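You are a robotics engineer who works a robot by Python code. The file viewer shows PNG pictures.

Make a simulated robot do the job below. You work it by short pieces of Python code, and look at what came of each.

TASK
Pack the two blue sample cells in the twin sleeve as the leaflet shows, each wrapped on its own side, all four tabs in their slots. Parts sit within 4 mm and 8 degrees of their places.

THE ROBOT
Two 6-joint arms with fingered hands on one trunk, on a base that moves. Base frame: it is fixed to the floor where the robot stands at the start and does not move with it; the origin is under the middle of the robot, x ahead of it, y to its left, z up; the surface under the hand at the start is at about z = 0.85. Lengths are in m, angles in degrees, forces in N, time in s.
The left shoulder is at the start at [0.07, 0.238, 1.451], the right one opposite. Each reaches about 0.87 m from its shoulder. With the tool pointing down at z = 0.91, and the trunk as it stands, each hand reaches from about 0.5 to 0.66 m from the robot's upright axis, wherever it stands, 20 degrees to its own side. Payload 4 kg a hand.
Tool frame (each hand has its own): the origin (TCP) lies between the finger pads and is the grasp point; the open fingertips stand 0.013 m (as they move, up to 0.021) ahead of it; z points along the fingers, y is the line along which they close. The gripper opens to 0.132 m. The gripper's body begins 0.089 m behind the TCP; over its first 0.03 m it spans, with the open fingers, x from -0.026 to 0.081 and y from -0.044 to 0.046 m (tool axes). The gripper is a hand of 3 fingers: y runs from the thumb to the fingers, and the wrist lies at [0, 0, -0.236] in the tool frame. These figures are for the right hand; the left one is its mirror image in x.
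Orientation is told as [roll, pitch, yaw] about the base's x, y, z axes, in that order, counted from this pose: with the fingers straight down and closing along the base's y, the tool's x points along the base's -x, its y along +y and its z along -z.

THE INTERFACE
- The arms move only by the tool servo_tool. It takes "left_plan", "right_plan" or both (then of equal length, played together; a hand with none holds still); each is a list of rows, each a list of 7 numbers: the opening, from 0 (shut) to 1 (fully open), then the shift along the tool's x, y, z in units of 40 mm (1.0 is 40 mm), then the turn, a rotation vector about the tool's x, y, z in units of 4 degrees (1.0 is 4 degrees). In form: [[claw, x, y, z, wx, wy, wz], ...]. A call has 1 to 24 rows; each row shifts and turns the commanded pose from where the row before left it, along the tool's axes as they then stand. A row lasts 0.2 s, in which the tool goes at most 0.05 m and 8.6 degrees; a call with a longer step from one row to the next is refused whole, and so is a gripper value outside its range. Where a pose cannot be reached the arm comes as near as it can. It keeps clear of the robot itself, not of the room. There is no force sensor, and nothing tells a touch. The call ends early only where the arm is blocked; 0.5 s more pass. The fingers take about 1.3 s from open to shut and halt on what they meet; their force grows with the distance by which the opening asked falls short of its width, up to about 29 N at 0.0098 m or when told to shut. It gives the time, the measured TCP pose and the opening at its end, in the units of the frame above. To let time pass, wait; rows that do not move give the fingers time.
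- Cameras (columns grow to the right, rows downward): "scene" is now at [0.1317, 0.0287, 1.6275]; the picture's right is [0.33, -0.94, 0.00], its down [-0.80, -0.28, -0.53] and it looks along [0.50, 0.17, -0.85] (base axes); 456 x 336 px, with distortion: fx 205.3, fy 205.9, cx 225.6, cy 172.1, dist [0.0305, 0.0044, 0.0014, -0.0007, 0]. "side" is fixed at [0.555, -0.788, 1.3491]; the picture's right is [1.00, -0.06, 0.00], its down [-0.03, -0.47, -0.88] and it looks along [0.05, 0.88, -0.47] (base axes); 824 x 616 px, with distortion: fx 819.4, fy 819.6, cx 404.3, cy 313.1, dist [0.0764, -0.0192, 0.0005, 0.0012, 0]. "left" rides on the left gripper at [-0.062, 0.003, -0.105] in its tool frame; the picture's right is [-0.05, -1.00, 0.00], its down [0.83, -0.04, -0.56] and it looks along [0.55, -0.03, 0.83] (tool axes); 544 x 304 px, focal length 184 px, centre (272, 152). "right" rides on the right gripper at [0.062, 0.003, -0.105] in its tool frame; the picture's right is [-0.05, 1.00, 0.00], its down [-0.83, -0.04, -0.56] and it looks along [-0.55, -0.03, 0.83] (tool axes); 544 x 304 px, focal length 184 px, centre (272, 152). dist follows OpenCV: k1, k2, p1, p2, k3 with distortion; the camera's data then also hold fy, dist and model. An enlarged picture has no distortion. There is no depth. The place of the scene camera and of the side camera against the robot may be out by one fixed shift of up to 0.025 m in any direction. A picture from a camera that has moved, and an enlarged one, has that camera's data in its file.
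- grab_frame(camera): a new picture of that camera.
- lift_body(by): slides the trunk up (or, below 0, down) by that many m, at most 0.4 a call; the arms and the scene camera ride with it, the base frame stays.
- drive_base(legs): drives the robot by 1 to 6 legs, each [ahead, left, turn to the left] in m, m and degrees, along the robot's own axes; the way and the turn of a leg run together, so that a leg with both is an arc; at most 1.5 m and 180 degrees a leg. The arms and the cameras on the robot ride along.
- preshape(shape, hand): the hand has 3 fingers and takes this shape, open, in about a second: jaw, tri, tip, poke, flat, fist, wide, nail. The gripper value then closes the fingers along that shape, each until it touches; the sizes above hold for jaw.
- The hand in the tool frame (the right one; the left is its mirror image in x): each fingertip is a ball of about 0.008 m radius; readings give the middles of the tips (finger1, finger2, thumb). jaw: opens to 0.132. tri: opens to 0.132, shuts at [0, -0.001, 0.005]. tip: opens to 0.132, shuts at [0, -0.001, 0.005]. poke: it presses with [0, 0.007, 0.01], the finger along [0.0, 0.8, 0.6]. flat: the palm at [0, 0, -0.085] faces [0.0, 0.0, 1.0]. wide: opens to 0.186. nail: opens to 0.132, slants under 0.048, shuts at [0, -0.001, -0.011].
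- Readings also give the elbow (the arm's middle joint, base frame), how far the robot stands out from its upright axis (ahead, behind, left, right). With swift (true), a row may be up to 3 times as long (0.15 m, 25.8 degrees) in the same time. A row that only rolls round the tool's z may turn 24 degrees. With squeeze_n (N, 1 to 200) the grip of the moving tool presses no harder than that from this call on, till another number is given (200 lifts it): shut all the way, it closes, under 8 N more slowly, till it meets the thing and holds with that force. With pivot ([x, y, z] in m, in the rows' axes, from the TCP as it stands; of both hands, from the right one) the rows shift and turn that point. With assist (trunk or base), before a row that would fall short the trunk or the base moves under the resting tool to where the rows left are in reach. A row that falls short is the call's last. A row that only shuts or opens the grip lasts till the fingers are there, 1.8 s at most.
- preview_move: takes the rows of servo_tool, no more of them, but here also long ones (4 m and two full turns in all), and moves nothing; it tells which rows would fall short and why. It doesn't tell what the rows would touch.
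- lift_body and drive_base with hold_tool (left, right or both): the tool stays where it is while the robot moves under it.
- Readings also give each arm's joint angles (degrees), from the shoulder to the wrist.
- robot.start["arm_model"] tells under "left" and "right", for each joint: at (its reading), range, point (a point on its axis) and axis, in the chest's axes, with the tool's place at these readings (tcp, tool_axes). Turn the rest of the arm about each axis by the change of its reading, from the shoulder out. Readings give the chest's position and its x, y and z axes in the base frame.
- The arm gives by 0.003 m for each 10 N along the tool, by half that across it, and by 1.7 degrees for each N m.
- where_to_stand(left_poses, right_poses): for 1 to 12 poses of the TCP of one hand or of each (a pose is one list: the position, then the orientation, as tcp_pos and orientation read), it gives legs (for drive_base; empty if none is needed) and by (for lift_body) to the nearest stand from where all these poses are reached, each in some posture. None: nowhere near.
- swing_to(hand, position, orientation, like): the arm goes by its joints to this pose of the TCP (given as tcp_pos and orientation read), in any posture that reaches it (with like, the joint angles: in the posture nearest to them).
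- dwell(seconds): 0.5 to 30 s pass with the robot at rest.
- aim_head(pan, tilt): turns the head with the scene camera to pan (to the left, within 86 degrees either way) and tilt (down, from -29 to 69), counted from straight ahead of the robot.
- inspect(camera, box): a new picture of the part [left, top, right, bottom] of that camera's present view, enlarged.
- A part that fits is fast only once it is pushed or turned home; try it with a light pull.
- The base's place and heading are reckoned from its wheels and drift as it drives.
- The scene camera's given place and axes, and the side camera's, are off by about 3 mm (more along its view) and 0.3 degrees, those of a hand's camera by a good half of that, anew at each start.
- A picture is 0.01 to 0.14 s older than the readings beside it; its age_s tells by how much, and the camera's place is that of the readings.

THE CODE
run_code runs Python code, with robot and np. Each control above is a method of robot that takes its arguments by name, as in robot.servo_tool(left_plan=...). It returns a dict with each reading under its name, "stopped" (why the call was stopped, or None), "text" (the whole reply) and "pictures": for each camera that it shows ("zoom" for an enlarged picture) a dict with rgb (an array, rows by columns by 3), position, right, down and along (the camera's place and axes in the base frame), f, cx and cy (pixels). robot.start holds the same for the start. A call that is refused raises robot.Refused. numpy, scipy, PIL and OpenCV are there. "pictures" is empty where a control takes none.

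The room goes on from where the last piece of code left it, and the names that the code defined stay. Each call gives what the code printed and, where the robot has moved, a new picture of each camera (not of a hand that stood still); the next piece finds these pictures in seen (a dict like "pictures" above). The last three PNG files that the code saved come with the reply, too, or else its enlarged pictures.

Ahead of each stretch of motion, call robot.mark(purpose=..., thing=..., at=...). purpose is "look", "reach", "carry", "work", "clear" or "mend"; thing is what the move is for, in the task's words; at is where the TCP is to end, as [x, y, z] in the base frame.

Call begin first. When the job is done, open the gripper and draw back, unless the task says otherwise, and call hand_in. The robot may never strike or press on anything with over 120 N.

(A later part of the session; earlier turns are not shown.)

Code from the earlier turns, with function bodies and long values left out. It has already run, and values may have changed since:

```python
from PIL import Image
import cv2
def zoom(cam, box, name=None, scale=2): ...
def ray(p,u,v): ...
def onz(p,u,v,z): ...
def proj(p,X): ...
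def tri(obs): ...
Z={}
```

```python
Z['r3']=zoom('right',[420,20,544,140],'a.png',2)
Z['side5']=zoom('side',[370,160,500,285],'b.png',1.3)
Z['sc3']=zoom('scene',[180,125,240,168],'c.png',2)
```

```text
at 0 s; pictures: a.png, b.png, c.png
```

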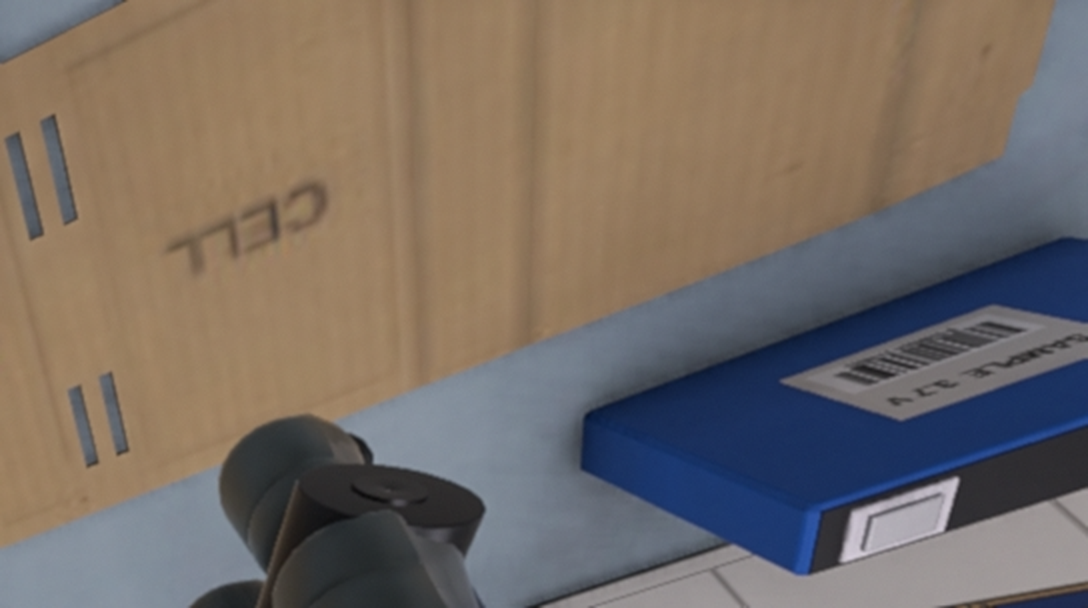

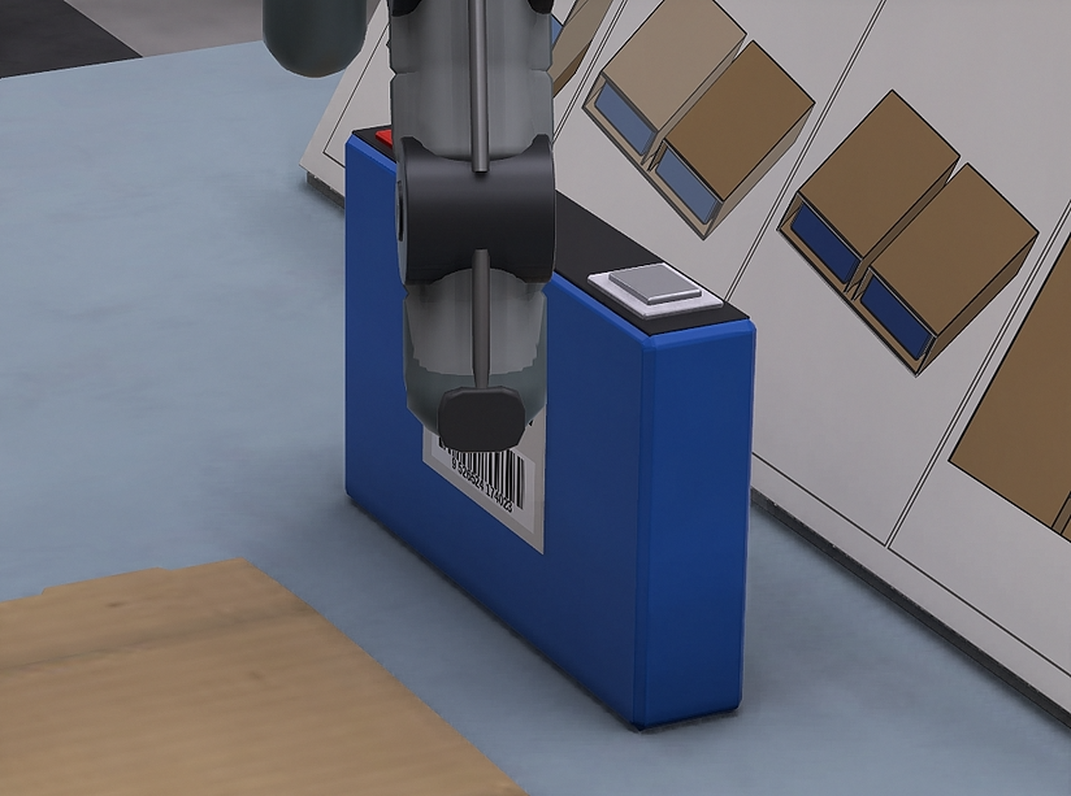

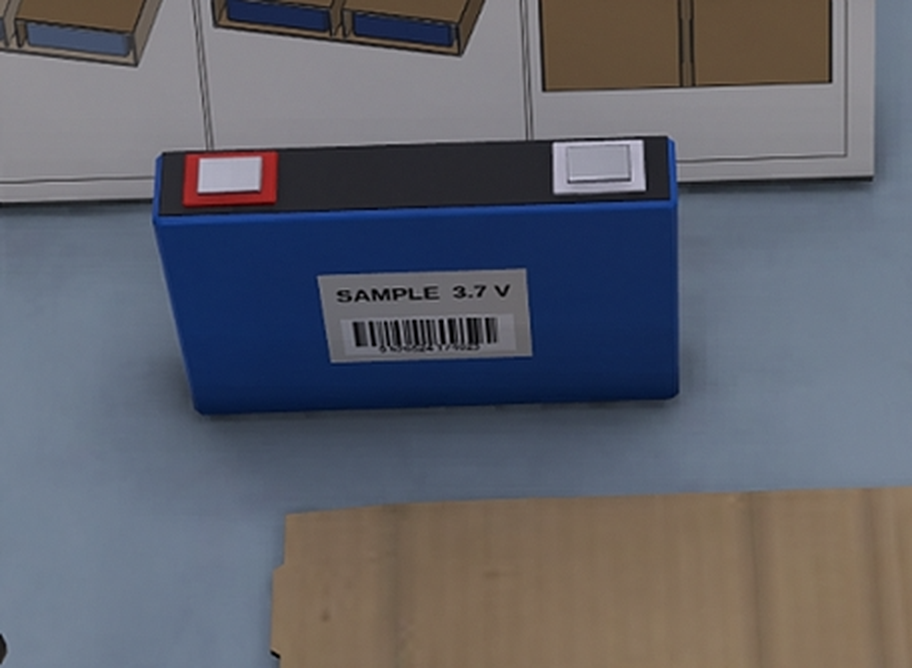

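```python
from scipy.optimize import least_squares
from scipy.spatial.transform import Rotation as Rot
SC={'side':1.3,'r':2,'l':2,'sc':2}
def camof(k):
    return 'side' if k.startswith('side') else 'scene' if k.startswith('sc') else 'right' if k.startswith('r') else 'left'
def sc(k): return 1.3 if k.startswith('side') else 2
obs={
'NL_nl':{'side3':(128,410),'r1':(545,76),'sc1':(444,506)},
'NL_nr':{'side3':(140,425),'r1':(527,83),'sc1':(461,505)},
'NL_fl':{'side3':(335,360),'r1':(572,204),'sc1':(428,407)},
'NL_fr':{'side3':(348,375),'r1':(554,210),'sc1':(444,406)},
'NR_nl':{'side3':(160,447),'r1':(502,97),'sc1':(483,504)},
'NR_nr':{'side3':(172,462),'r1':(484,104),'sc1':(500,504)},
'NR_fl':{'side3':(369,396),'r1':(531,222),'sc1':(467,405)},
'NR_fr':{'side3':(381,411),'r1':(514,228),'sc1':(483,405)},
'FL_nl':{'side3':(665,281),'r1':(613,385),'sc1':(403,252)},
'FL_nr':{'side3':(679,295),'r1':(597,390),'sc1':(419,251)},
'FL_fl':{'side3':(857,235),'r1':(634,481),'sc1':(389,163)},
'FL_fr':{'side3':(872,249),'r1':(618,486),'sc1':(405,162)},
'FR_nl':{'side3':(700,315),'r1':(576,401),'sc1':(441,251)},
'FR_nr':{'side3':(714,330),'r1':(559,406),'sc1':(457,250)},
'FR_fl':{'side3':(894,268),'r1':(597,495),'sc1':(426,162)},
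'FR_fr':{'side3':(908,283),'r1':(582,500),'sc1':(442,161)},
'cornerRN':{'side2':(431,696),'r2':(218,243)},
'cornerRF':{'side2':(1025,491),'r2':(447,554)},
'cornerLN':{'side4':(707,642),'l1':(590,149)},
'cornerLF':{'side5':(243,558),'r3':(1003,157),'sc2':(577,90),'sc3':(286,514)},
'tabLN':{'side4':(792,619),'l1':(569,79),'sc2':(559,381)},
# cell A red terminal top corners
'Ar_nr':{'side4':(392,276),'l1':(722,409),'sc2':(532,459)},
'Ar_fr':{'side4':(456,268),'l1':(718,361),'sc2':(533,425)},
'Ar_fl':{'side4':(434,240),'l1':(647,385),'sc2':(480,427)},
'Ar_nl':{'side4':(372,248),'l1':(654,431),'sc2':(478,461)},
'Aw_nr':{'side4':(263,118),'l1':(342,531),'sc2':(218,470)},
'Aw_fr':{'side4':(323,111),'l1':(327,487),'sc2':(221,436)},
'Aw_fl':{'side4':(303,86),'l1':(266,507),'sc2':(167,438)},
'Aw_nl':{'side4':(244,93),'l1':(283,550),'sc2':(163,472)},
'Bw_nr':{'side5':(646,299),'r3':(870,517),'sc3':(631,179)},
'Bw_fr':{'side5':(701,290),'r3':(862,553),'sc3':(629,144)},
'Bw_nl':{'side5':(608,273),'r3':(944,493),'sc3':(568,181)},
'Bw_fl':{'side5':(663,264),'r3':(935,530),'sc3':(567,146)},
'Blab_br':{'side5':(543,554),'r3':(780,381),'sc3':(532,355)},
'Blab_bl':{'side5':(423,460),'r3':(996,305),'sc3':(331,363)},
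}
names=list(obs)
cams=['side','scene','right','left']
def corr(p,c):
    q=dict(p); R=Rot.from_rotvec(c[3:]).as_matrix()
    q['position']=p['position']+c[:3]
    for a in ['right','down','along']: q[a]=R@p[a]
    return q
X0=np.array([tri([(Z[k],u/sc(k),v/sc(k)) for k,(u,v) in obs[n].items()])[0] for n in names])
def res(x):
    C={c:x[6*i:6*i+6].copy() for i,c in enumerate(cams)}
    sh=x[24:27]; sh2=x[27:30]; X=x[30:].reshape(-1,3)
    r=[]
    for c in cams:
        s=(0.003,np.radians(.3)) if c in('side','scene') else (0.0017,np.radians(.17))
        r+=list(C[c][:3]/s[0])+list(C[c][3:]/s[1])
    r+=list(sh/0.015)+list(sh2/0.015)
    C['side'][:3]+=sh; C['scene'][:3]+=sh2
    for n,P in zip(names,X):
        for k,(u,v) in obs[n].items():
            q=corr(Z[k],C[camof(k)])
            r+=list((proj(q,P)[0]*sc(k)-[u,v])/1.2)
    zs=X[:16,2]; r+=list((zs-zs.mean())/0.0002)
    return np.array(r)
s=least_squares(res,np.r_[np.zeros(30),X0.ravel()],x_scale=0.001)
x=s.x
for i,c in enumerate(cams): print(c,x[6*i:6*i+3],np.degrees(x[6*i+3:6*i+6]))
print(x[24:30], s.cost, len(s.fun))
PT=dict(zip(names,x[30:].reshape(-1,3)))
for n in names: print(n,PT[n])
cov=np.linalg.inv(s.jac.T@s.jac); print(np.sqrt(np.diag(cov))[24:36])
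CC={c:x[6*i:6*i+6].copy() for i,c in enumerate(cams)}
CC['side'][:3]+=x[24:27]; CC['scene'][:3]+=x[27:30]
print(CC)
```

```text
side [ 0.0001 -0.0002 -0.0006] [ 0.3176  0.0398 -0.037 ]
scene [-0.     -0.0002 -0.0006] [0.1602 0.0082 0.0312]
right [ 0.0008  0.     -0.0004] [-0.1837 -0.0869 -0.0585]
left [-0.0008  0.0001  0.0008] [-0.0375  0.0513 -0.0052]
[ 0.0015 -0.0041 -0.0162 -0.0008 -0.0058 -0.0152] 19.453077429504905 252
NL_nl [0.5752 0.0097 0.8536]
NL_nr [0.5768 0.0051 0.8537]
NL_fl [0.6069 0.0222 0.8536]
NL_fr [0.6085 0.0176 0.8537]
NR_nl [ 0.5796 -0.0011  0.8536]
NR_nr [ 0.5811 -0.0057  0.8537]
NR_fl [0.6112 0.0113 0.8536]
NR_fr [0.6127 0.0067 0.8537]
FL_nl [0.659  0.043  0.8536]
FL_nr [0.6606 0.0384 0.8536]
FL_fl [0.6904 0.0555 0.8536]
FL_fr [0.6921 0.0508 0.8536]
FR_nl [0.6632 0.0322 0.8536]
FR_nr [0.6648 0.0274 0.8537]
FR_fl [0.6947 0.0445 0.8537]
FR_fr [0.6962 0.0398 0.8537]
cornerRN [ 0.6678 -0.2701  0.8529]
cornerRF [ 0.8152 -0.2108  0.8524]
cornerLN [0.4569 0.2612 0.8542]
cornerLF [0.6039 0.3194 0.8543]
tabLN [0.4743 0.2713 0.8545]
Ar_nr [0.4028 0.238  0.946 ]
Ar_fr [0.4147 0.2427 0.9457]
Ar_fl [0.4083 0.2591 0.9457]
Ar_nl [0.3966 0.2544 0.946 ]
Aw_nr [0.3644 0.3346 0.9463]
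Aw_fr [0.3765 0.3395 0.9458]
Aw_fl [0.37   0.3562 0.9459]
Aw_nl [0.3579 0.3513 0.9463]
Bw_nr [0.6855 0.2376 0.9457]
Bw_fr [0.6977 0.2428 0.9455]
Bw_nl [0.6791 0.2544 0.9455]
Bw_fl [0.6913 0.2594 0.9455]
Blab_br [0.6674 0.2642 0.8771]
Blab_bl [0.6451 0.3199 0.8773]
[0.0037 0.0057 0.0039 0.004  0.004  0.0041 0.0014 0.0015 0.0023 0.0014 0.0015 0.0023]
{'side': array([ 0.0015, -0.0043, -0.0169,  0.0055,  0.0007, -0.0006]), 'scene': array([-0.0008, -0.006 , -0.0158,  0.0028,  0.0001,  0.0005]), 'right': array([ 0.0008,  0.    , -0.0004, -0.0032, -0.0015, -0.001 ]), 'left': array([-0.0008,  0.0001,  0.0008, -0.0007,  0.0009, -0.0001])}
at 0 s; pictures: none, as the robot has not moved
```

```python
sl=np.array([PT[n] for n in names[:16]])
O=sl.mean(0)
U=sl[8:].mean(0)-sl[:8].mean(0); U[2]=0; U/=np.linalg.norm(U)
V=np.cross([0,0,1],U)
print(O,U,V,np.degrees(np.arctan2(U[1],U[0])))
e=PT['cornerLF']-PT['cornerRF'];print(np.degrees(np.arctan2(-e[0],e[1])));e=PT['cornerLN']-PT['cornerRN'];print(np.degrees(np.arctan2(-e[0],e[1])))
def toS(P): 
    P=np.array(P)-O; return np.array([P@U,P@V,P[...,2]]).T
def frS(u,v,w=0): return O+u*U+v*V+np.array([0,0,w])
for n in names: print(n,toS(PT[n])*1000)
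def cz(k): return corr(Z[k],CC[camof(k)])
def ortho(p,ur,vr,w=0,res=0.0005):
    us=np.arange(ur[1],ur[0],-res); vs=np.arange(vr[1],vr[0],-res)
    uu,vv=np.meshgrid(us,vs,indexing='ij')
    P=O+uu[...,None]*U+vv[...,None]*V+np.array([0,0,w])
    px=proj(p,P.reshape(-1,3)).reshape(uu.shape+(2,)).astype(np.float32)-0.5
    return cv2.remap(p['rgb'],px[...,0],px[...,1],cv2.INTER_CUBIC)
def grid(im,ur,vr,res,step=0.02):
    im=im.copy()
    for v in np.arange(np.ceil(vr[0]/step)*step,vr[1],step):
        x=int(round((vr[1]-v)/res)); cv2.line(im,(x,0),(x,10),(255,255,0),1); cv2.putText(im,str(int(round(v*1000))),(x-12,22),0,0.35,(255,255,0),1)
    for u in np.arange(np.ceil(ur[0]/step)*step,ur[1],step):
        y=int(round((ur[1]-u)/res)); cv2.line(im,(0,y),(10,y),(255,255,0),1); cv2.putText(im,str(int(round(u*1000))),(12,y+4),0,0.35,(255,255,0),1)
    return im
ur=(-0.1,0.1)
a=ortho(cz('side1'),ur,(-0.05,0.32),res=0.00033); Image.fromarray(grid(a,ur,(-0.05,0.32),0.00033)).save('a.png')
a=ortho(cz('side2'),ur,(-0.32,0.05),res=0.00033); Image.fromarray(grid(a,ur,(-0.32,0.05),0.00033)).save('b.png')
a=ortho(cz('r2'),ur,(-0.32,0.05),res=0.00033); Image.fromarray(grid(a,ur,(-0.32,0.05),0.00033)).save('c.png')
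```

```text
[0.6358 0.0248 0.8536] [0.9292 0.3695 0.    ] [-0.3695  0.9292  0.    ] 21.6833685036627
21.728638334339525
21.64961461548248
NL_nl [-61.8897   8.3017  -0.0282]
NL_nr [-62.0965   3.463    0.0347]
NL_fl [-27.8842   8.2094   0.002 ]
NL_fr [-28.0852   3.3257   0.0205]
NR_nl [-61.8338  -3.3296  -0.0553]
NR_nr [-62.1057  -8.1868   0.0247]
NR_fl [-27.8671  -3.5077   0.0072]
NR_fr [-28.1927  -8.2757   0.0354]
FL_nl [28.2397  8.3325 -0.0445]
FL_nr [28.0616  3.4805 -0.0022]
FL_fl [62.0746  8.2925 -0.0386]
FL_fr [61.9102  3.2868  0.004 ]
FR_nl [28.1527 -3.2735 -0.009 ]
FR_nr [27.8717 -8.2876  0.0216]
FR_fl [61.9645 -3.4538  0.0104]
FR_fr [61.6801 -8.3773  0.0172]
cornerRN [ -79.2341 -285.8463   -0.7275]
cornerRF [  79.6095 -285.2816   -1.2561]
cornerLN [-78.8974 285.7689   0.6092]
cornerLF [ 79.1585 285.5416   0.7096]
tabLN [-59.0509 288.7339   0.8314]
Ar_nr [-137.7872  284.2034   92.3681]
Ar_fr [-125.0059  284.1587   92.0722]
Ar_fl [-124.8559  301.7846   92.0559]
Ar_nl [-137.4746  301.7197   92.3417]
Aw_nr [-137.783   388.1174   92.6582]
Aw_fr [-124.7316  388.213    92.1676]
Aw_fl [-124.6069  406.1342   92.2114]
Aw_nl [-137.6412  406.0037   92.7086]
Bw_nr [124.7819 179.4     92.0197]
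Bw_fr [137.998  179.649   91.9001]
Bw_nl [125.0335 197.3074  91.8661]
Bw_fl [138.2288 197.5083  91.8745]
Blab_br [117.8187 210.7634  23.4724]
Blab_bl [117.6518 270.7821  23.6777]
at 0 s; pictures: a.png, b.png, c.png
```

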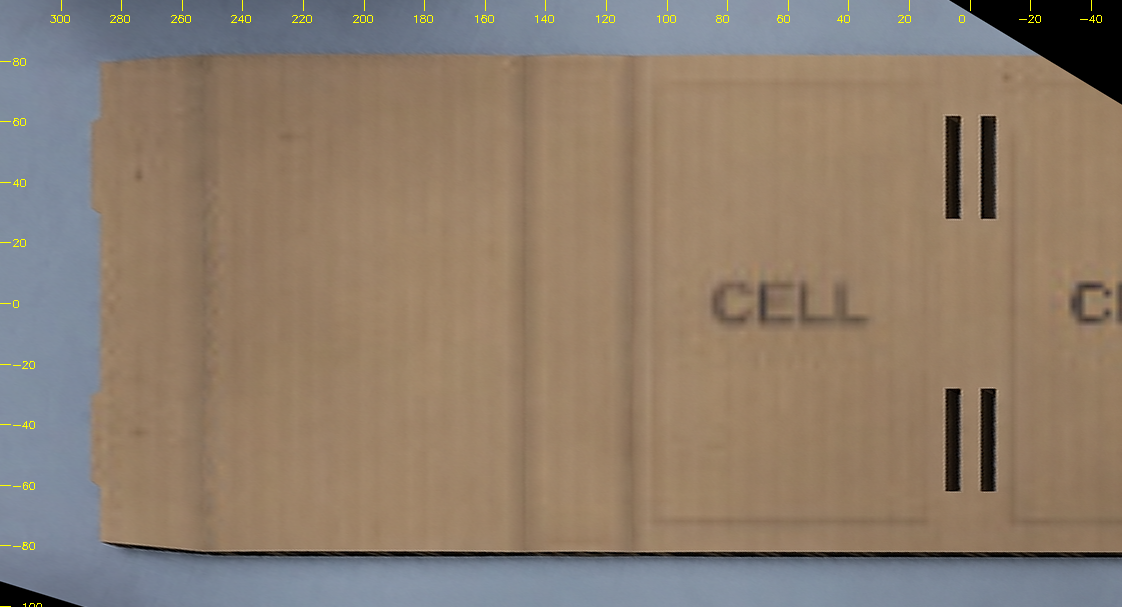

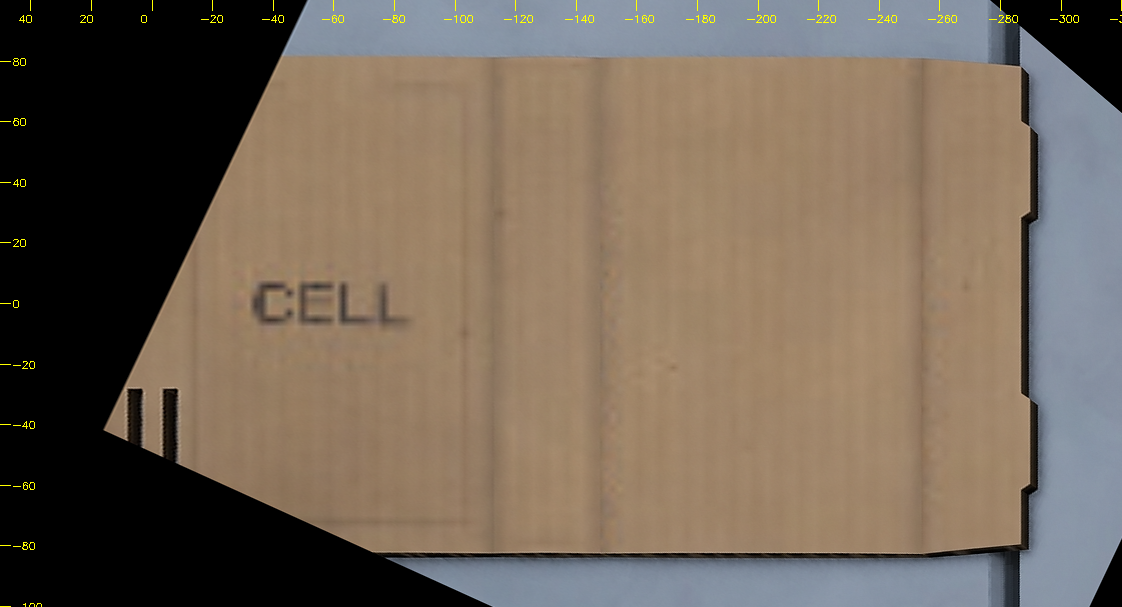

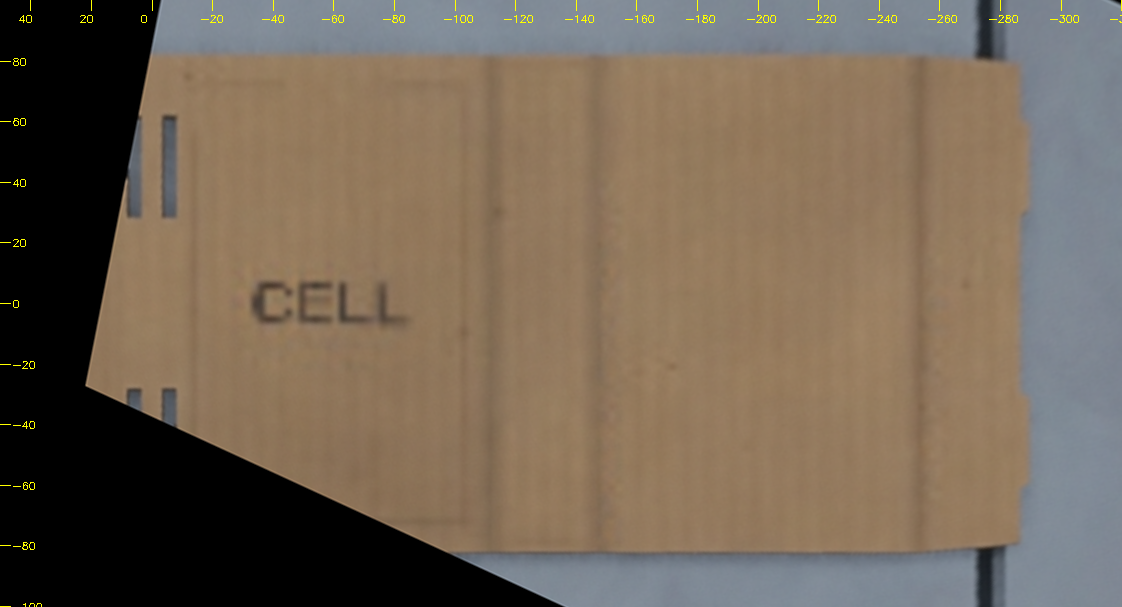

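```python
import pprint
pprint.pprint(robot.start['arm_model'],width=170)
p=zoom('side',[300,0,500,240],'a.png',1.3)
p=zoom('side',[170,0,300,150],'b.png',1.3)
p=zoom('side',[385,130,465,240],'c.png',1.3)
```

```text
{'left': {'at': [0.54, 29.25, 0.0, 118.9, 32.86, -115.06, 105.2],
          'axis': [[0.0, -1.0, -0.0009],
                   [0.9999, 0.0, 0.0119],
                   [0.0, 0.0, 0.0],
                   [0.0058, -0.8721, -0.4893],
                   [-0.8704, 0.2365, -0.4318],
                   [-0.2622, -0.965, 0.0],
                   [-0.0088, 0.0024, 1.0]],
          'point': [[0.0663, 0.1665, 0.0008],
                    [0.0663, 0.2363, 0.0008],
                    [0.0673, 0.2834, -0.083],
                    [0.0995, 0.3932, -0.2783],
                    [0.2021, 0.3821, -0.2574],
                    [0.3888, 0.3314, -0.1648],
                    [0.3893, 0.3313, -0.2198]],
          'range': [[-66.0, 170.0], [-23.0, 147.0], [0.0, 0.0], [2.0, 144.0], [-164.0, 164.0], [-115.0, 115.0], [-172.0, 172.0]],
          'slides': [False, False, False, False, False, False, False],
          'tcp': [0.3909, 0.3308, -0.4011],
          'tool_axes': [[-1.0, 0.0, -0.0088], [0.0001, 1.0, -0.0024], [0.0088, -0.0024, -1.0]]},
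 'right': {'at': [44.3, -16.27, 0.0, 65.31, -12.34, -110.26, -82.79],
           'axis': [[0.0, -1.0, -0.0009],
                    [-0.7139, 0.0007, -0.7003],
                    [0.0, 0.0, 0.0],
                    [0.1962, -0.9598, -0.2009],
                    [0.9294, 0.1167, 0.35],
                    [0.1249, -0.9922, -0.0008],
                    [0.0039, 0.0013, -1.0]],
           'point': [[0.0663, -0.1692, 0.0005],
                     [0.0663, -0.239, 0.0004],
                     [0.1309, -0.212, -0.0655],
                     [0.3031, -0.149, -0.1982],
                     [0.4063, -0.1296, -0.1903],
                     [0.6056, -0.1046, -0.1152],
                     [0.6059, -0.1045, -0.1702]],
           'range': [[-66.0, 170.0], [-23.0, 147.0], [0.0, 0.0], [2.0, 144.0], [-164.0, 164.0], [-115.0, 115.0], [-172.0, 172.0]],
           'slides': [False, False, False, False, False, False, False],
           'tcp': [0.6066, -0.1043, -0.3515],
           'tool_axes': [[-1.0, 0.0006, -0.0039], [0.0006, 1.0, 0.0013], [0.0039, 0.0013, -1.0]]}}
at 0 s; pictures: a.png, b.png, c.png
```

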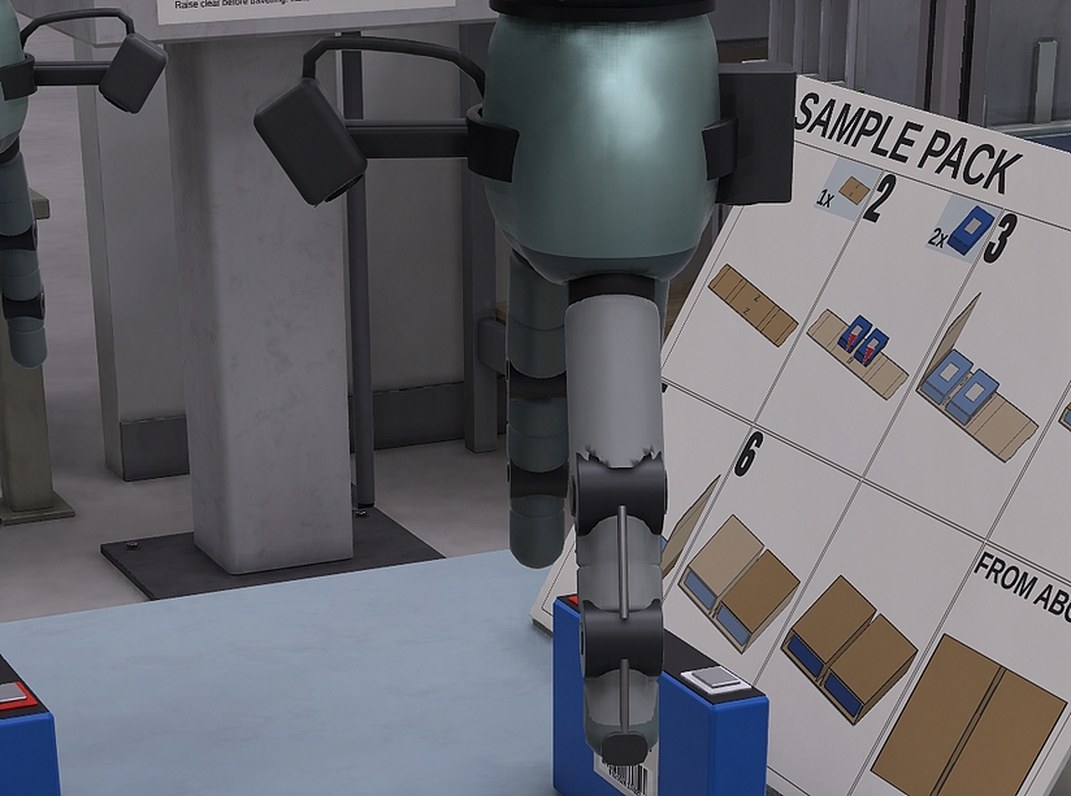

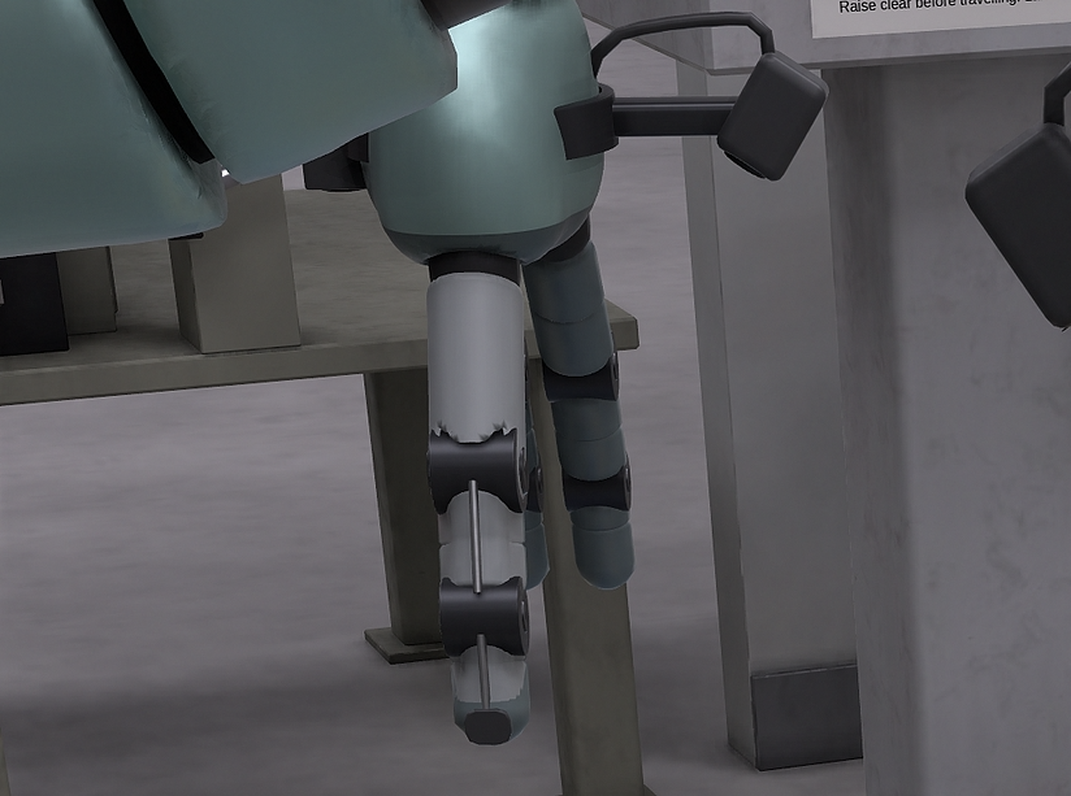

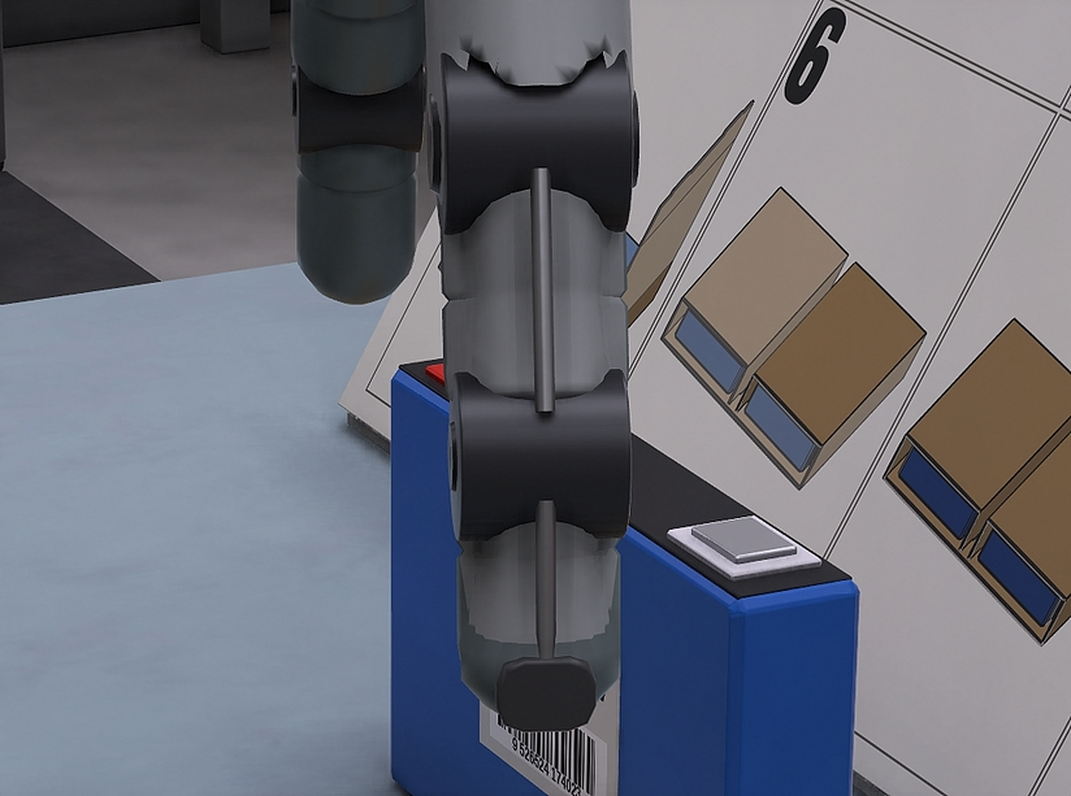

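```python
AM=robot.start['arm_model']
def rotm(a,t):
    K=np.array([[0,-a[2],a[1]],[a[2],0,-a[0]],[-a[1],a[0],0]])
    return np.eye(3)+np.sin(t)*K+(1-np.cos(t))*K@K
ARM={}
for h in AM:
    m=AM[h]; idx=[0,1,3,4,5,6]
    ax=np.array(m['axis'])[idx]; ax/=np.linalg.norm(ax,axis=1)[:,None]
    T=np.array(m['tool_axes']).T
    u_,_,vt=np.linalg.svd(T)
    ARM[h]=dict(ax=ax,pt=np.array(m['point'])[idx],q0=np.array(m['at'])[idx],rng=np.array(m['range'])[idx],tcp=np.array(m['tcp']),R=u_@vt)
def fk(h,q,full=False):
    m=ARM[h]; R=np.eye(3); t=np.zeros(3); axs=[];pts=[]
    for i in range(6):
        a=R@m['ax'][i]; p=R@m['pt'][i]+t
        axs.append(a);pts.append(p)
        Ri=rotm(a,np.radians(q[i]-m['q0'][i]))
        R=Ri@R; t=Ri@(t-p)+p
    P=R@m['tcp']+t; RR=R@m['R']
    return (P,RR,np.array(axs),np.array(pts)) if full else (P,RR)
def ik(h,P,R,q,iters=60,clip=True):
    q=np.array(q,float); rng=ARM[h]['rng']
    for it in range(iters):
        p,r,axs,pts=fk(h,q,True)
        e=np.r_[P-p,0.3*Rot.from_matrix(R@r.T).as_rotvec()]
        if np.linalg.norm(e)<2e-5: break
        J=np.r_[np.cross(axs,p-pts).T,0.3*axs.T]
        dq=J.T@np.linalg.solve(J@J.T+1e-5*np.eye(6),e)
        mx=np.abs(dq).max()
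        if mx>0.4: dq*=0.4/mx
        q+=np.degrees(dq)
        if clip: q=np.clip(q,rng[:,0],rng[:,1])
    return q,np.linalg.norm(e)
R0=np.diag([-1.,1,-1])
def ori2R(o): return Rot.from_euler('xyz',o,degrees=True).as_matrix()@R0
def R2ori(R): return Rot.from_matrix(R@R0.T).as_euler('xyz',degrees=True)
def chest(bx,by,hd,z):
    Rz=rotm([0,0,1],np.radians(hd)); return np.array([bx,by,z])+Rz@np.array([0.0012,0,0]),Rz
print(fk('left',ARM['left']['q0']),fk('right',ARM['right']['q0']))
Ssd=corr(robot.start['pictures']['side'],CC['side']); Ssc=corr(robot.start['pictures']['scene'],CC['scene'])
for n,uv in dict(TLnear=(173,199),TRnear=(402,554),leafR=(531,280),leafL=(400,190),standR=(643,257),standR2=(602,236),far=(824,305)).items():
    print(n,toS(onz(Ssd,*uv,0.8506))*1000)
print('leaf top right',toS(tri([(Ssd,646,69),(Ssc,237.5,66)])[0])*1000, 'top left', toS(onz(Ssc,136,68.5,1.08))*1000)
for n,uv in dict(TLnear=(105,214),TLfar=(128,103)).items(): print(n,toS(onz(Ssc,*uv,0.8506))*1000)
print('robot',toS(np.array([0,0,0.])))
```

```text
(array([ 0.3909,  0.3308, -0.4011]), array([[-1.    ,  0.0001,  0.0088],
       [ 0.    ,  1.    , -0.0024],
       [-0.0088, -0.0024, -1.    ]])) (array([ 0.6066, -0.1043, -0.3515]), array([[-1.    ,  0.0006,  0.0039],
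       [ 0.0006,  1.    ,  0.0013],
       [-0.0039,  0.0013, -1.    ]]))
TLnear [-163.6067  639.3743   -3.0396]
TRnear [-165.3988 -279.506    -3.0396]
leafR [210.7656 108.7965  -3.0396]
leafL [205.0248 517.7363  -3.0396]
standR [396.8036 104.6129  -3.0396]
standR2 [393.0269 193.8015  -3.0396]
far [ 499.9152 -110.8704   -3.0396]
leaf top right [352.8202 102.949  262.7739] top left [408.9971 541.8232 226.3604]
TLnear [-165.2143  637.2034   -3.0396]
TLfar [469.3377 681.6606  -3.0396]
robot [-0.6     0.2118 -0.8536]
at 0 s; pictures: none, as the robot has not moved
```

```python
import time, itertools
Zv=np.array([0,0,1.])
ZT=O[2]-0.003
cellA=dict(c=frS(-0.1312,0.3451,-0.003+0.0455),n=U,t=Zv)
cellB=dict(c=frS(0.1315,0.2405,-0.003+0.0455),n=-U,t=Zv)
tgtL=dict(c=frS(0,0.0585,0.0135),n=Zv,t=V)
tgtR=dict(c=frS(0,-0.0585,0.0135),n=Zv,t=-V)
def grasp(cell,al,s,dt=0,dn=0):
    a=np.radians(al); z=-(np.cos(a)*cell['n']+np.sin(a)*cell['t']); y=s*np.cross(cell['n'],cell['t']); x=np.cross(y,z)
    return cell['c']+dt*cell['t']+dn*cell['n'], np.stack([x,y,z],1)
# closed-form style IK by multi start
rs=np.random.RandomState(0)
def iks(h,P,R,base,n=10):
    c,Rz=chest(*base); Pl=Rz.T@(P-c); Rl=Rz.T@R
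    m=ARM[h]; sols=[]
    W=Pl-Rl[:,2]*0.236
    if np.linalg.norm(W-m['pt'][1])>0.66: return []
    for j1,j2,j5,j6 in [(40,20,0,-60),(40,20,90,-60),(40,20,-90,-60),(40,20,0,60),(40,20,100,60),(40,20,-100,60),(20,80,0,-60),(20,80,80,-60),(20,80,-80,-60)]:
        q,e=ik(h,Pl,Rl,[j1,j2,80,j5,j6,0],40,clip=False)
        q=(q+180)%360-180
        if e<1e-3 and not any(np.abs(q-s).max()<2 for s in sols): sols.append(q)
    return [(q,margin(h,q)) for q in sols if margin(h,q)>-15]
def margin(h,q):
    r=ARM[h]['rng']; return float(np.min(np.r_[q-r[:,0],r[:,1]-q]))
def baseS(u,v,hd,z):
    p=frS(u,v); return (p[0],p[1],hd+21.68,z)
t0=time.time()
b0=(0.0023,0.0016,0,1.4518)
for cn,cell in [('A',cellA),('B',cellB),('L',tgtL),('R',tgtR)]:
    for h in ['left','right']:
        for al in [30,45]:
            P,R=grasp(cell,al,1)
            print(cn,h,al,[(np.round(q).astype(int).tolist(),round(m)) for q,m in iks(h,P,R,b0)])
print(time.time()-t0)
```

```text
A left 30 []
A left 45 [([32, 12, 36, 19, -113, -78], 2), ([32, 12, 36, -161, 113, 102], 2)]
A right 30 []
A right 45 []
B left 30 [([18, -2, 51, -64, -22, 162], 10), ([18, -2, 51, 116, 22, -18], 21)]
B left 45 [([21, 0, 56, -26, -37, 127], 23), ([21, 0, 56, 154, 37, -53], 10)]
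B right 30 []
B right 45 []
L left 30 [([38, -5, 29, 28, -58, -169], 3), ([38, -5, 29, -152, 58, 11], 12)]
L left 45 [([43, 0, 13, 56, -52, 167], 5), ([43, 0, 12, -124, 52, -14], 10)]
L right 30 []
L right 45 []
R left 30 []
R left 45 []
R right 30 []
R right 45 []
0.12062978744506836
at 0 s; pictures: none, as the robot has not moved
```

```python
def best(h,P,R,b):
    s=iks(h,P,R,b); return max([m for q,m in s],default=-99)
t0=time.time()
rs=np.random.RandomState(1)
out=[]
al=38
while time.time()-t0<50:
    bs=(rs.uniform(-0.62,-0.40),rs.uniform(-0.25,0.8),rs.uniform(-60,60),rs.uniform(1.25,1.48))
    b=baseS(*bs)
    row={}
    for h in ['left','right']:
        m=best(h,*grasp(cellA,al,1,0,0),b)
        if m>0:
            out.append((h,bs,m,best(h,*grasp(tgtL,al,1),b),best(h,*grasp(tgtR,al,1),b),best(h,*grasp(cellB,al,1),b)))
print(len(out))
for h in ['left','right']:
  for j in [3,4]:
    o=sorted([x for x in out if x[0]==h],key=lambda x:-min(x[2],x[j]))[:8]
    print(h,'L' if j==3 else 'R')
    for x in o: print(np.round(x[1],2),np.round(x[2:]))
```

```text
221
left L
[ -0.43   0.19 -52.27   1.46] [ 26.  34. -99.  27.]
[ -0.47  -0.01 -46.85   1.48] [24. 27. 12. 18.]
[ -0.42   0.18 -51.     1.45] [ 24.  34. -99.  27.]
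[ -0.58   0.1  -53.72   1.39] [23. 32. 10. 18.]
[ -0.42   0.35 -59.66   1.39] [ 23.  34. -99.  28.]
[ -0.57   0.29 -58.34   1.35] [ 23.  45. -99.  -2.]
[ -0.5    0.05 -45.33   1.4 ] [22. 31.  5. 11.]
[ -0.43   0.09 -46.66   1.45] [21. 30. 10. 21.]
left R
[ -0.57   0.08 -51.06   1.44] [16. 40. 17.  9.]
[ -0.47  -0.01 -46.85   1.48] [24. 27. 12. 18.]
[ -0.56  -0.04 -49.45   1.45] [16. 28. 11. 17.]
[ -0.6    0.01 -49.96   1.42] [11. 35. 13. 21.]
[ -0.43   0.09 -46.66   1.45] [21. 30. 10. 21.]
[ -0.58   0.1  -53.72   1.39] [23. 32. 10. 18.]
[ -0.52   0.17 -51.46   1.36] [13. 38.  8.  1.]
[ -0.48   0.07 -56.46   1.46] [16. 21.  8. 13.]
right L
[-0.54  0.65 55.46  1.48] [ 22.  21. -99.  15.]
[-0.43  0.75 39.17  1.45] [ 23.  17. -99.   6.]
[-0.47  0.75 44.95  1.42] [ 17.  18. -99.   2.]
[-0.41  0.7  35.52  1.46] [ 19.  16. -99.   9.]
[-0.61  0.6  56.79  1.42] [ 15.  21. -99.   6.]
[-0.58  0.5  56.47  1.46] [ 14.  23. -99.  17.]
[-0.55  0.71 43.61  1.4 ] [ 14.  23. -99.   3.]
[-0.54  0.71 40.41  1.38] [ 14.  15. -99.  -7.]
right R
[-0.42  0.07 44.51  1.46] [14.  8. 14.  9.]
[-0.51  0.08 55.56  1.47] [16.  8. 10. 29.]
[-0.5   0.31 17.71  1.46] [ 8. 18. 33. 18.]
[-0.49  0.3  14.98  1.45] [ 6. 21. 36. 14.]
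[-0.44  0.22 33.93  1.48] [ 6. 17. 28. 17.]
[-0.4   0.1  33.83  1.45] [ 6.  9. 21.  0.]
[-0.53  0.16 34.88  1.4 ] [ 5.  6. 30. 19.]
[-0.5   0.23 56.11  1.44] [ 5. 14.  4. 40.]
at 0 s; pictures: none, as the robot has not moved
```

```python
p1=zoom('scene',[20,85,200,240],'a.png',2)
p2=zoom('scene',[280,40,456,200],'b.png',2)
p3=zoom('left',[240,80,460,304],'c.png',2)
c=np.array(robot.start['chest position']); Rc=np.array(robot.start['chest axes']).T
for h,p in [('left',p1),('right',p2)]:
    P,R,axs,pts=fk(h,ARM[h]['q0'],True)
    q=corr(p,CC['scene'])
    W=c+pts@Rc.T
    print(h,proj(q,W)*2, (W-q['position'])@q['along']/(q['f']*2))
```

```text
left [[-127.3069 1006.5776]
 [-444.5212  830.1629]
 [ 188.1324  692.05  ]
 [ 327.3241  493.9469]
 [ 546.49    136.5257]
 [ 583.677   209.0476]] [0.0001 0.0002 0.0005 0.0005 0.0005 0.0006]
right [[1888.1658 2829.435 ]
 [3271.2612 3597.1961]
 [ 464.0205  783.5923]
 [ 435.3663  560.6781]
 [ 472.0711  161.7083]
 [ 421.8544  248.8566]] [0.0001 0.0001 0.0004 0.0005 0.0005 0.0006]
at 0 s; pictures: a.png, b.png, c.png
```

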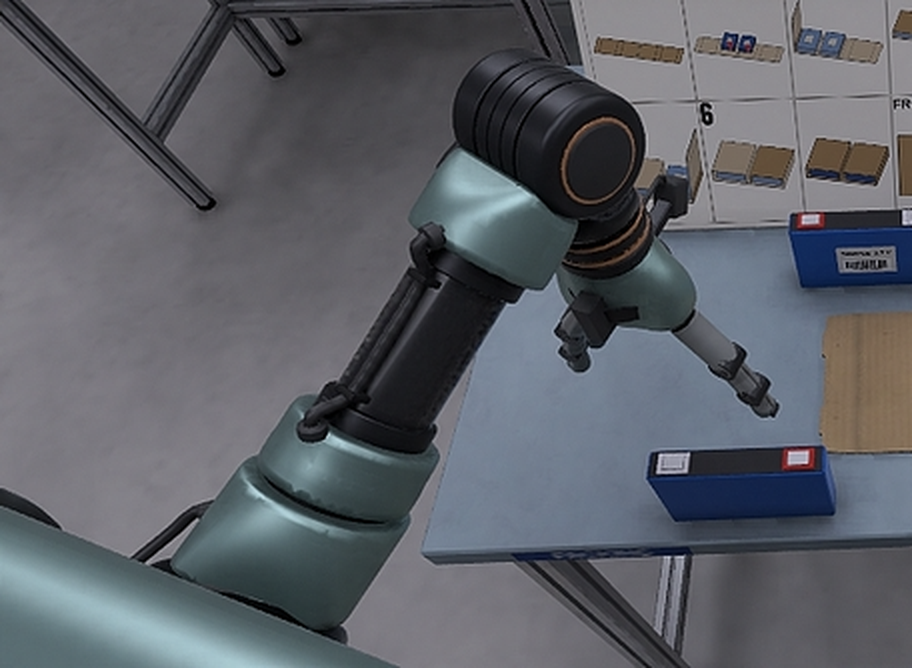

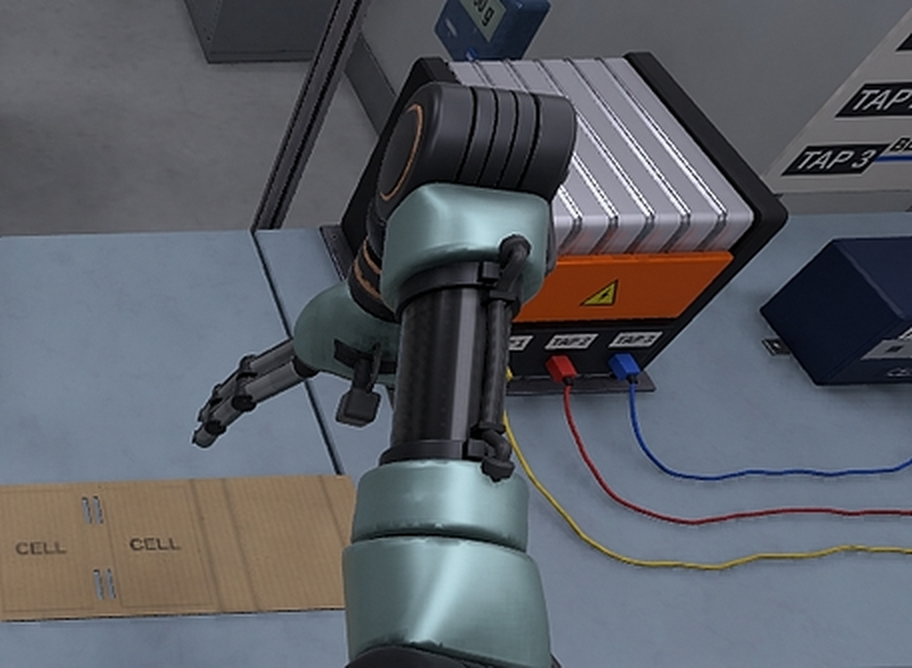

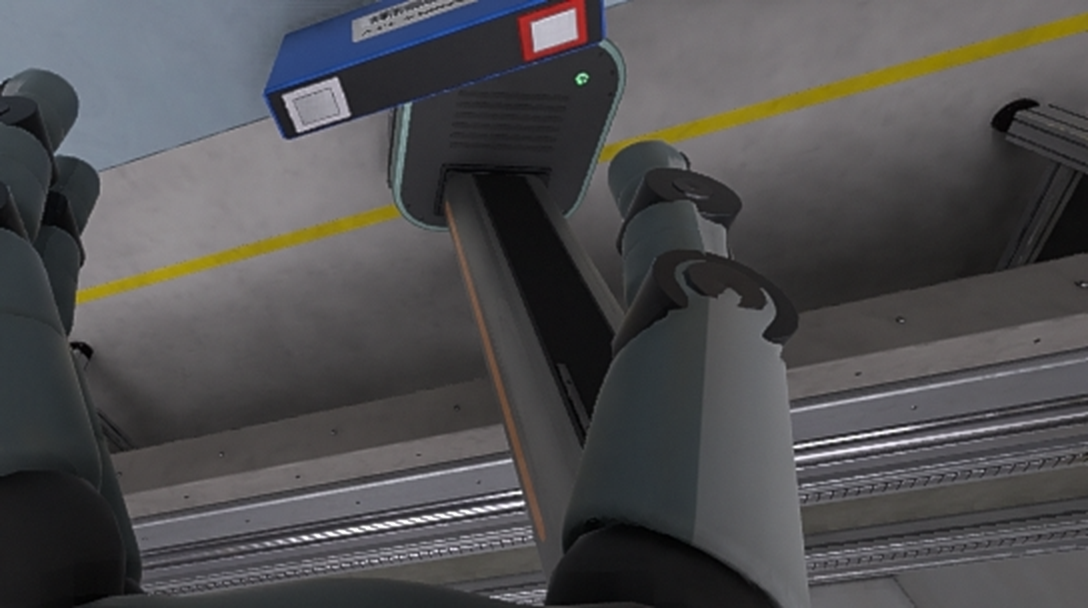

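```python
def interp(poses,step=0.02,astep=5):
    out=[]
    for (P0,Ra),(P1,Rb) in zip(poses[:-1],poses[1:]):
        rv=Rot.from_matrix(Rb@Ra.T).as_rotvec()
        n=max(1,int(np.ceil(max(np.linalg.norm(P1-P0)/step,np.degrees(np.linalg.norm(rv))/astep))))
        for i in range(1,n+1):
            s=i/n; out.append((P0+s*(P1-P0),Rot.from_rotvec(s*rv).as_matrix()@Ra))
    return out
def track(h,q,path,base):
    c,Rz=chest(*base); qs=[]
    for P,R in path:
        q,e=ik(h,Rz.T@(P-c),Rz.T@R,q,15,clip=False)
        if e>1e-3: return None
        qs.append(q)
    return np.array(qs)
def up(g,d): return (g[0]+np.array([0,0,d]),g[1])
def back(g,d): return (g[0]-d*g[1][:,2],g[1])
def evalcell(h,cell,tg,s,al,b):
    g=grasp(cell,al,s,0.005,0.003); t=grasp(tg,al,s,0.005,0.003)
    res=[]
    sols=iks(h,*g,b)
    if not sols: return []
    path=interp([g,up(g,0.06),up(t,0.09),t,back(t,0.05)],0.05,12)
    for q,m in sols:
        if m<3: continue
        qs=track(h,q,path,b)
        if qs is None: continue
        mm=min(margin(h,x) for x in qs); sing=np.abs(qs[:,4]).min()
        res.append((round(min(mm,m)),round(sing),np.round(q).astype(int).tolist(),np.round(qs[-1]).astype(int).tolist()))
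    return res
for bs in [(-0.5,0.05,-47,1.45),(-0.52,0.03,-52,1.43),(-0.5,-0.02,-45,1.45)]:
    b=baseS(*bs); print(bs)
    for cn,cell in [('A',cellA),('B',cellB)]:
        for tn,tg in [('L',tgtL),('R',tgtR)]:
            for s in [1,-1]:
                print(cn,tn,s,evalcell('left',cell,tg,s,30,b))
```

```text
(-0.5, 0.05, -47, 1.45)
A L 1 []
A L -1 []
A R 1 [(-56, 69, [-24, 48, 56, -101, 106, 100], [22, -5, 64, -205, 109, 227]), (-6, 69, [-24, 48, 56, 79, -106, -80], [22, -5, 64, -25, -109, 47])]
A R -1 [(-56, 69, [-24, 48, 56, 79, -106, 100], [22, -5, 64, -25, -109, 227]), (-42, 69, [-24, 48, 56, -101, 106, -80], [22, -5, 64, -205, 109, 47])]
B L 1 []
B L -1 []
B R 1 [(-147, 46, [-41, 37, 92, -52, -41, -153], [22, -5, 64, -25, -109, -313]), (-27, 46, [-41, 37, 92, 128, 41, 27], [22, -5, 64, 155, 109, -133])]
B R -1 [(-3, 46, [-41, 37, 92, -52, -41, 27], [22, -5, 64, -25, -109, -133]), (-147, 46, [-41, 37, 92, 128, 41, -153], [22, -5, 64, 155, 109, -313])]
(-0.52, 0.03, -52, 1.43)
A L 1 []
A L -1 []
A R 1 []
A R -1 []
B L 1 []
B L -1 []
B R 1 []
B R -1 []
(-0.5, -0.02, -45, 1.45)
A L 1 []
A L -1 []
A R 1 []
A R -1 []
B L 1 []
B L -1 []
B R 1 [(-151, 42, [-46, 43, 88, -58, -37, -139], [13, -2, 77, -24, -111, -319]), (-36, 42, [-46, 43, 88, 122, 37, 41], [13, -2, 77, 156, 111, -139])]
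B R -1 [(-5, 42, [-46, 43, 88, -58, -37, 41], [13, -2, 77, -24, -111, -139]), (-151, 42, [-46, 43, 88, 122, 37, -139], [13, -2, 77, 156, 111, -319])]
at 0 s; pictures: none, as the robot has not moved
```

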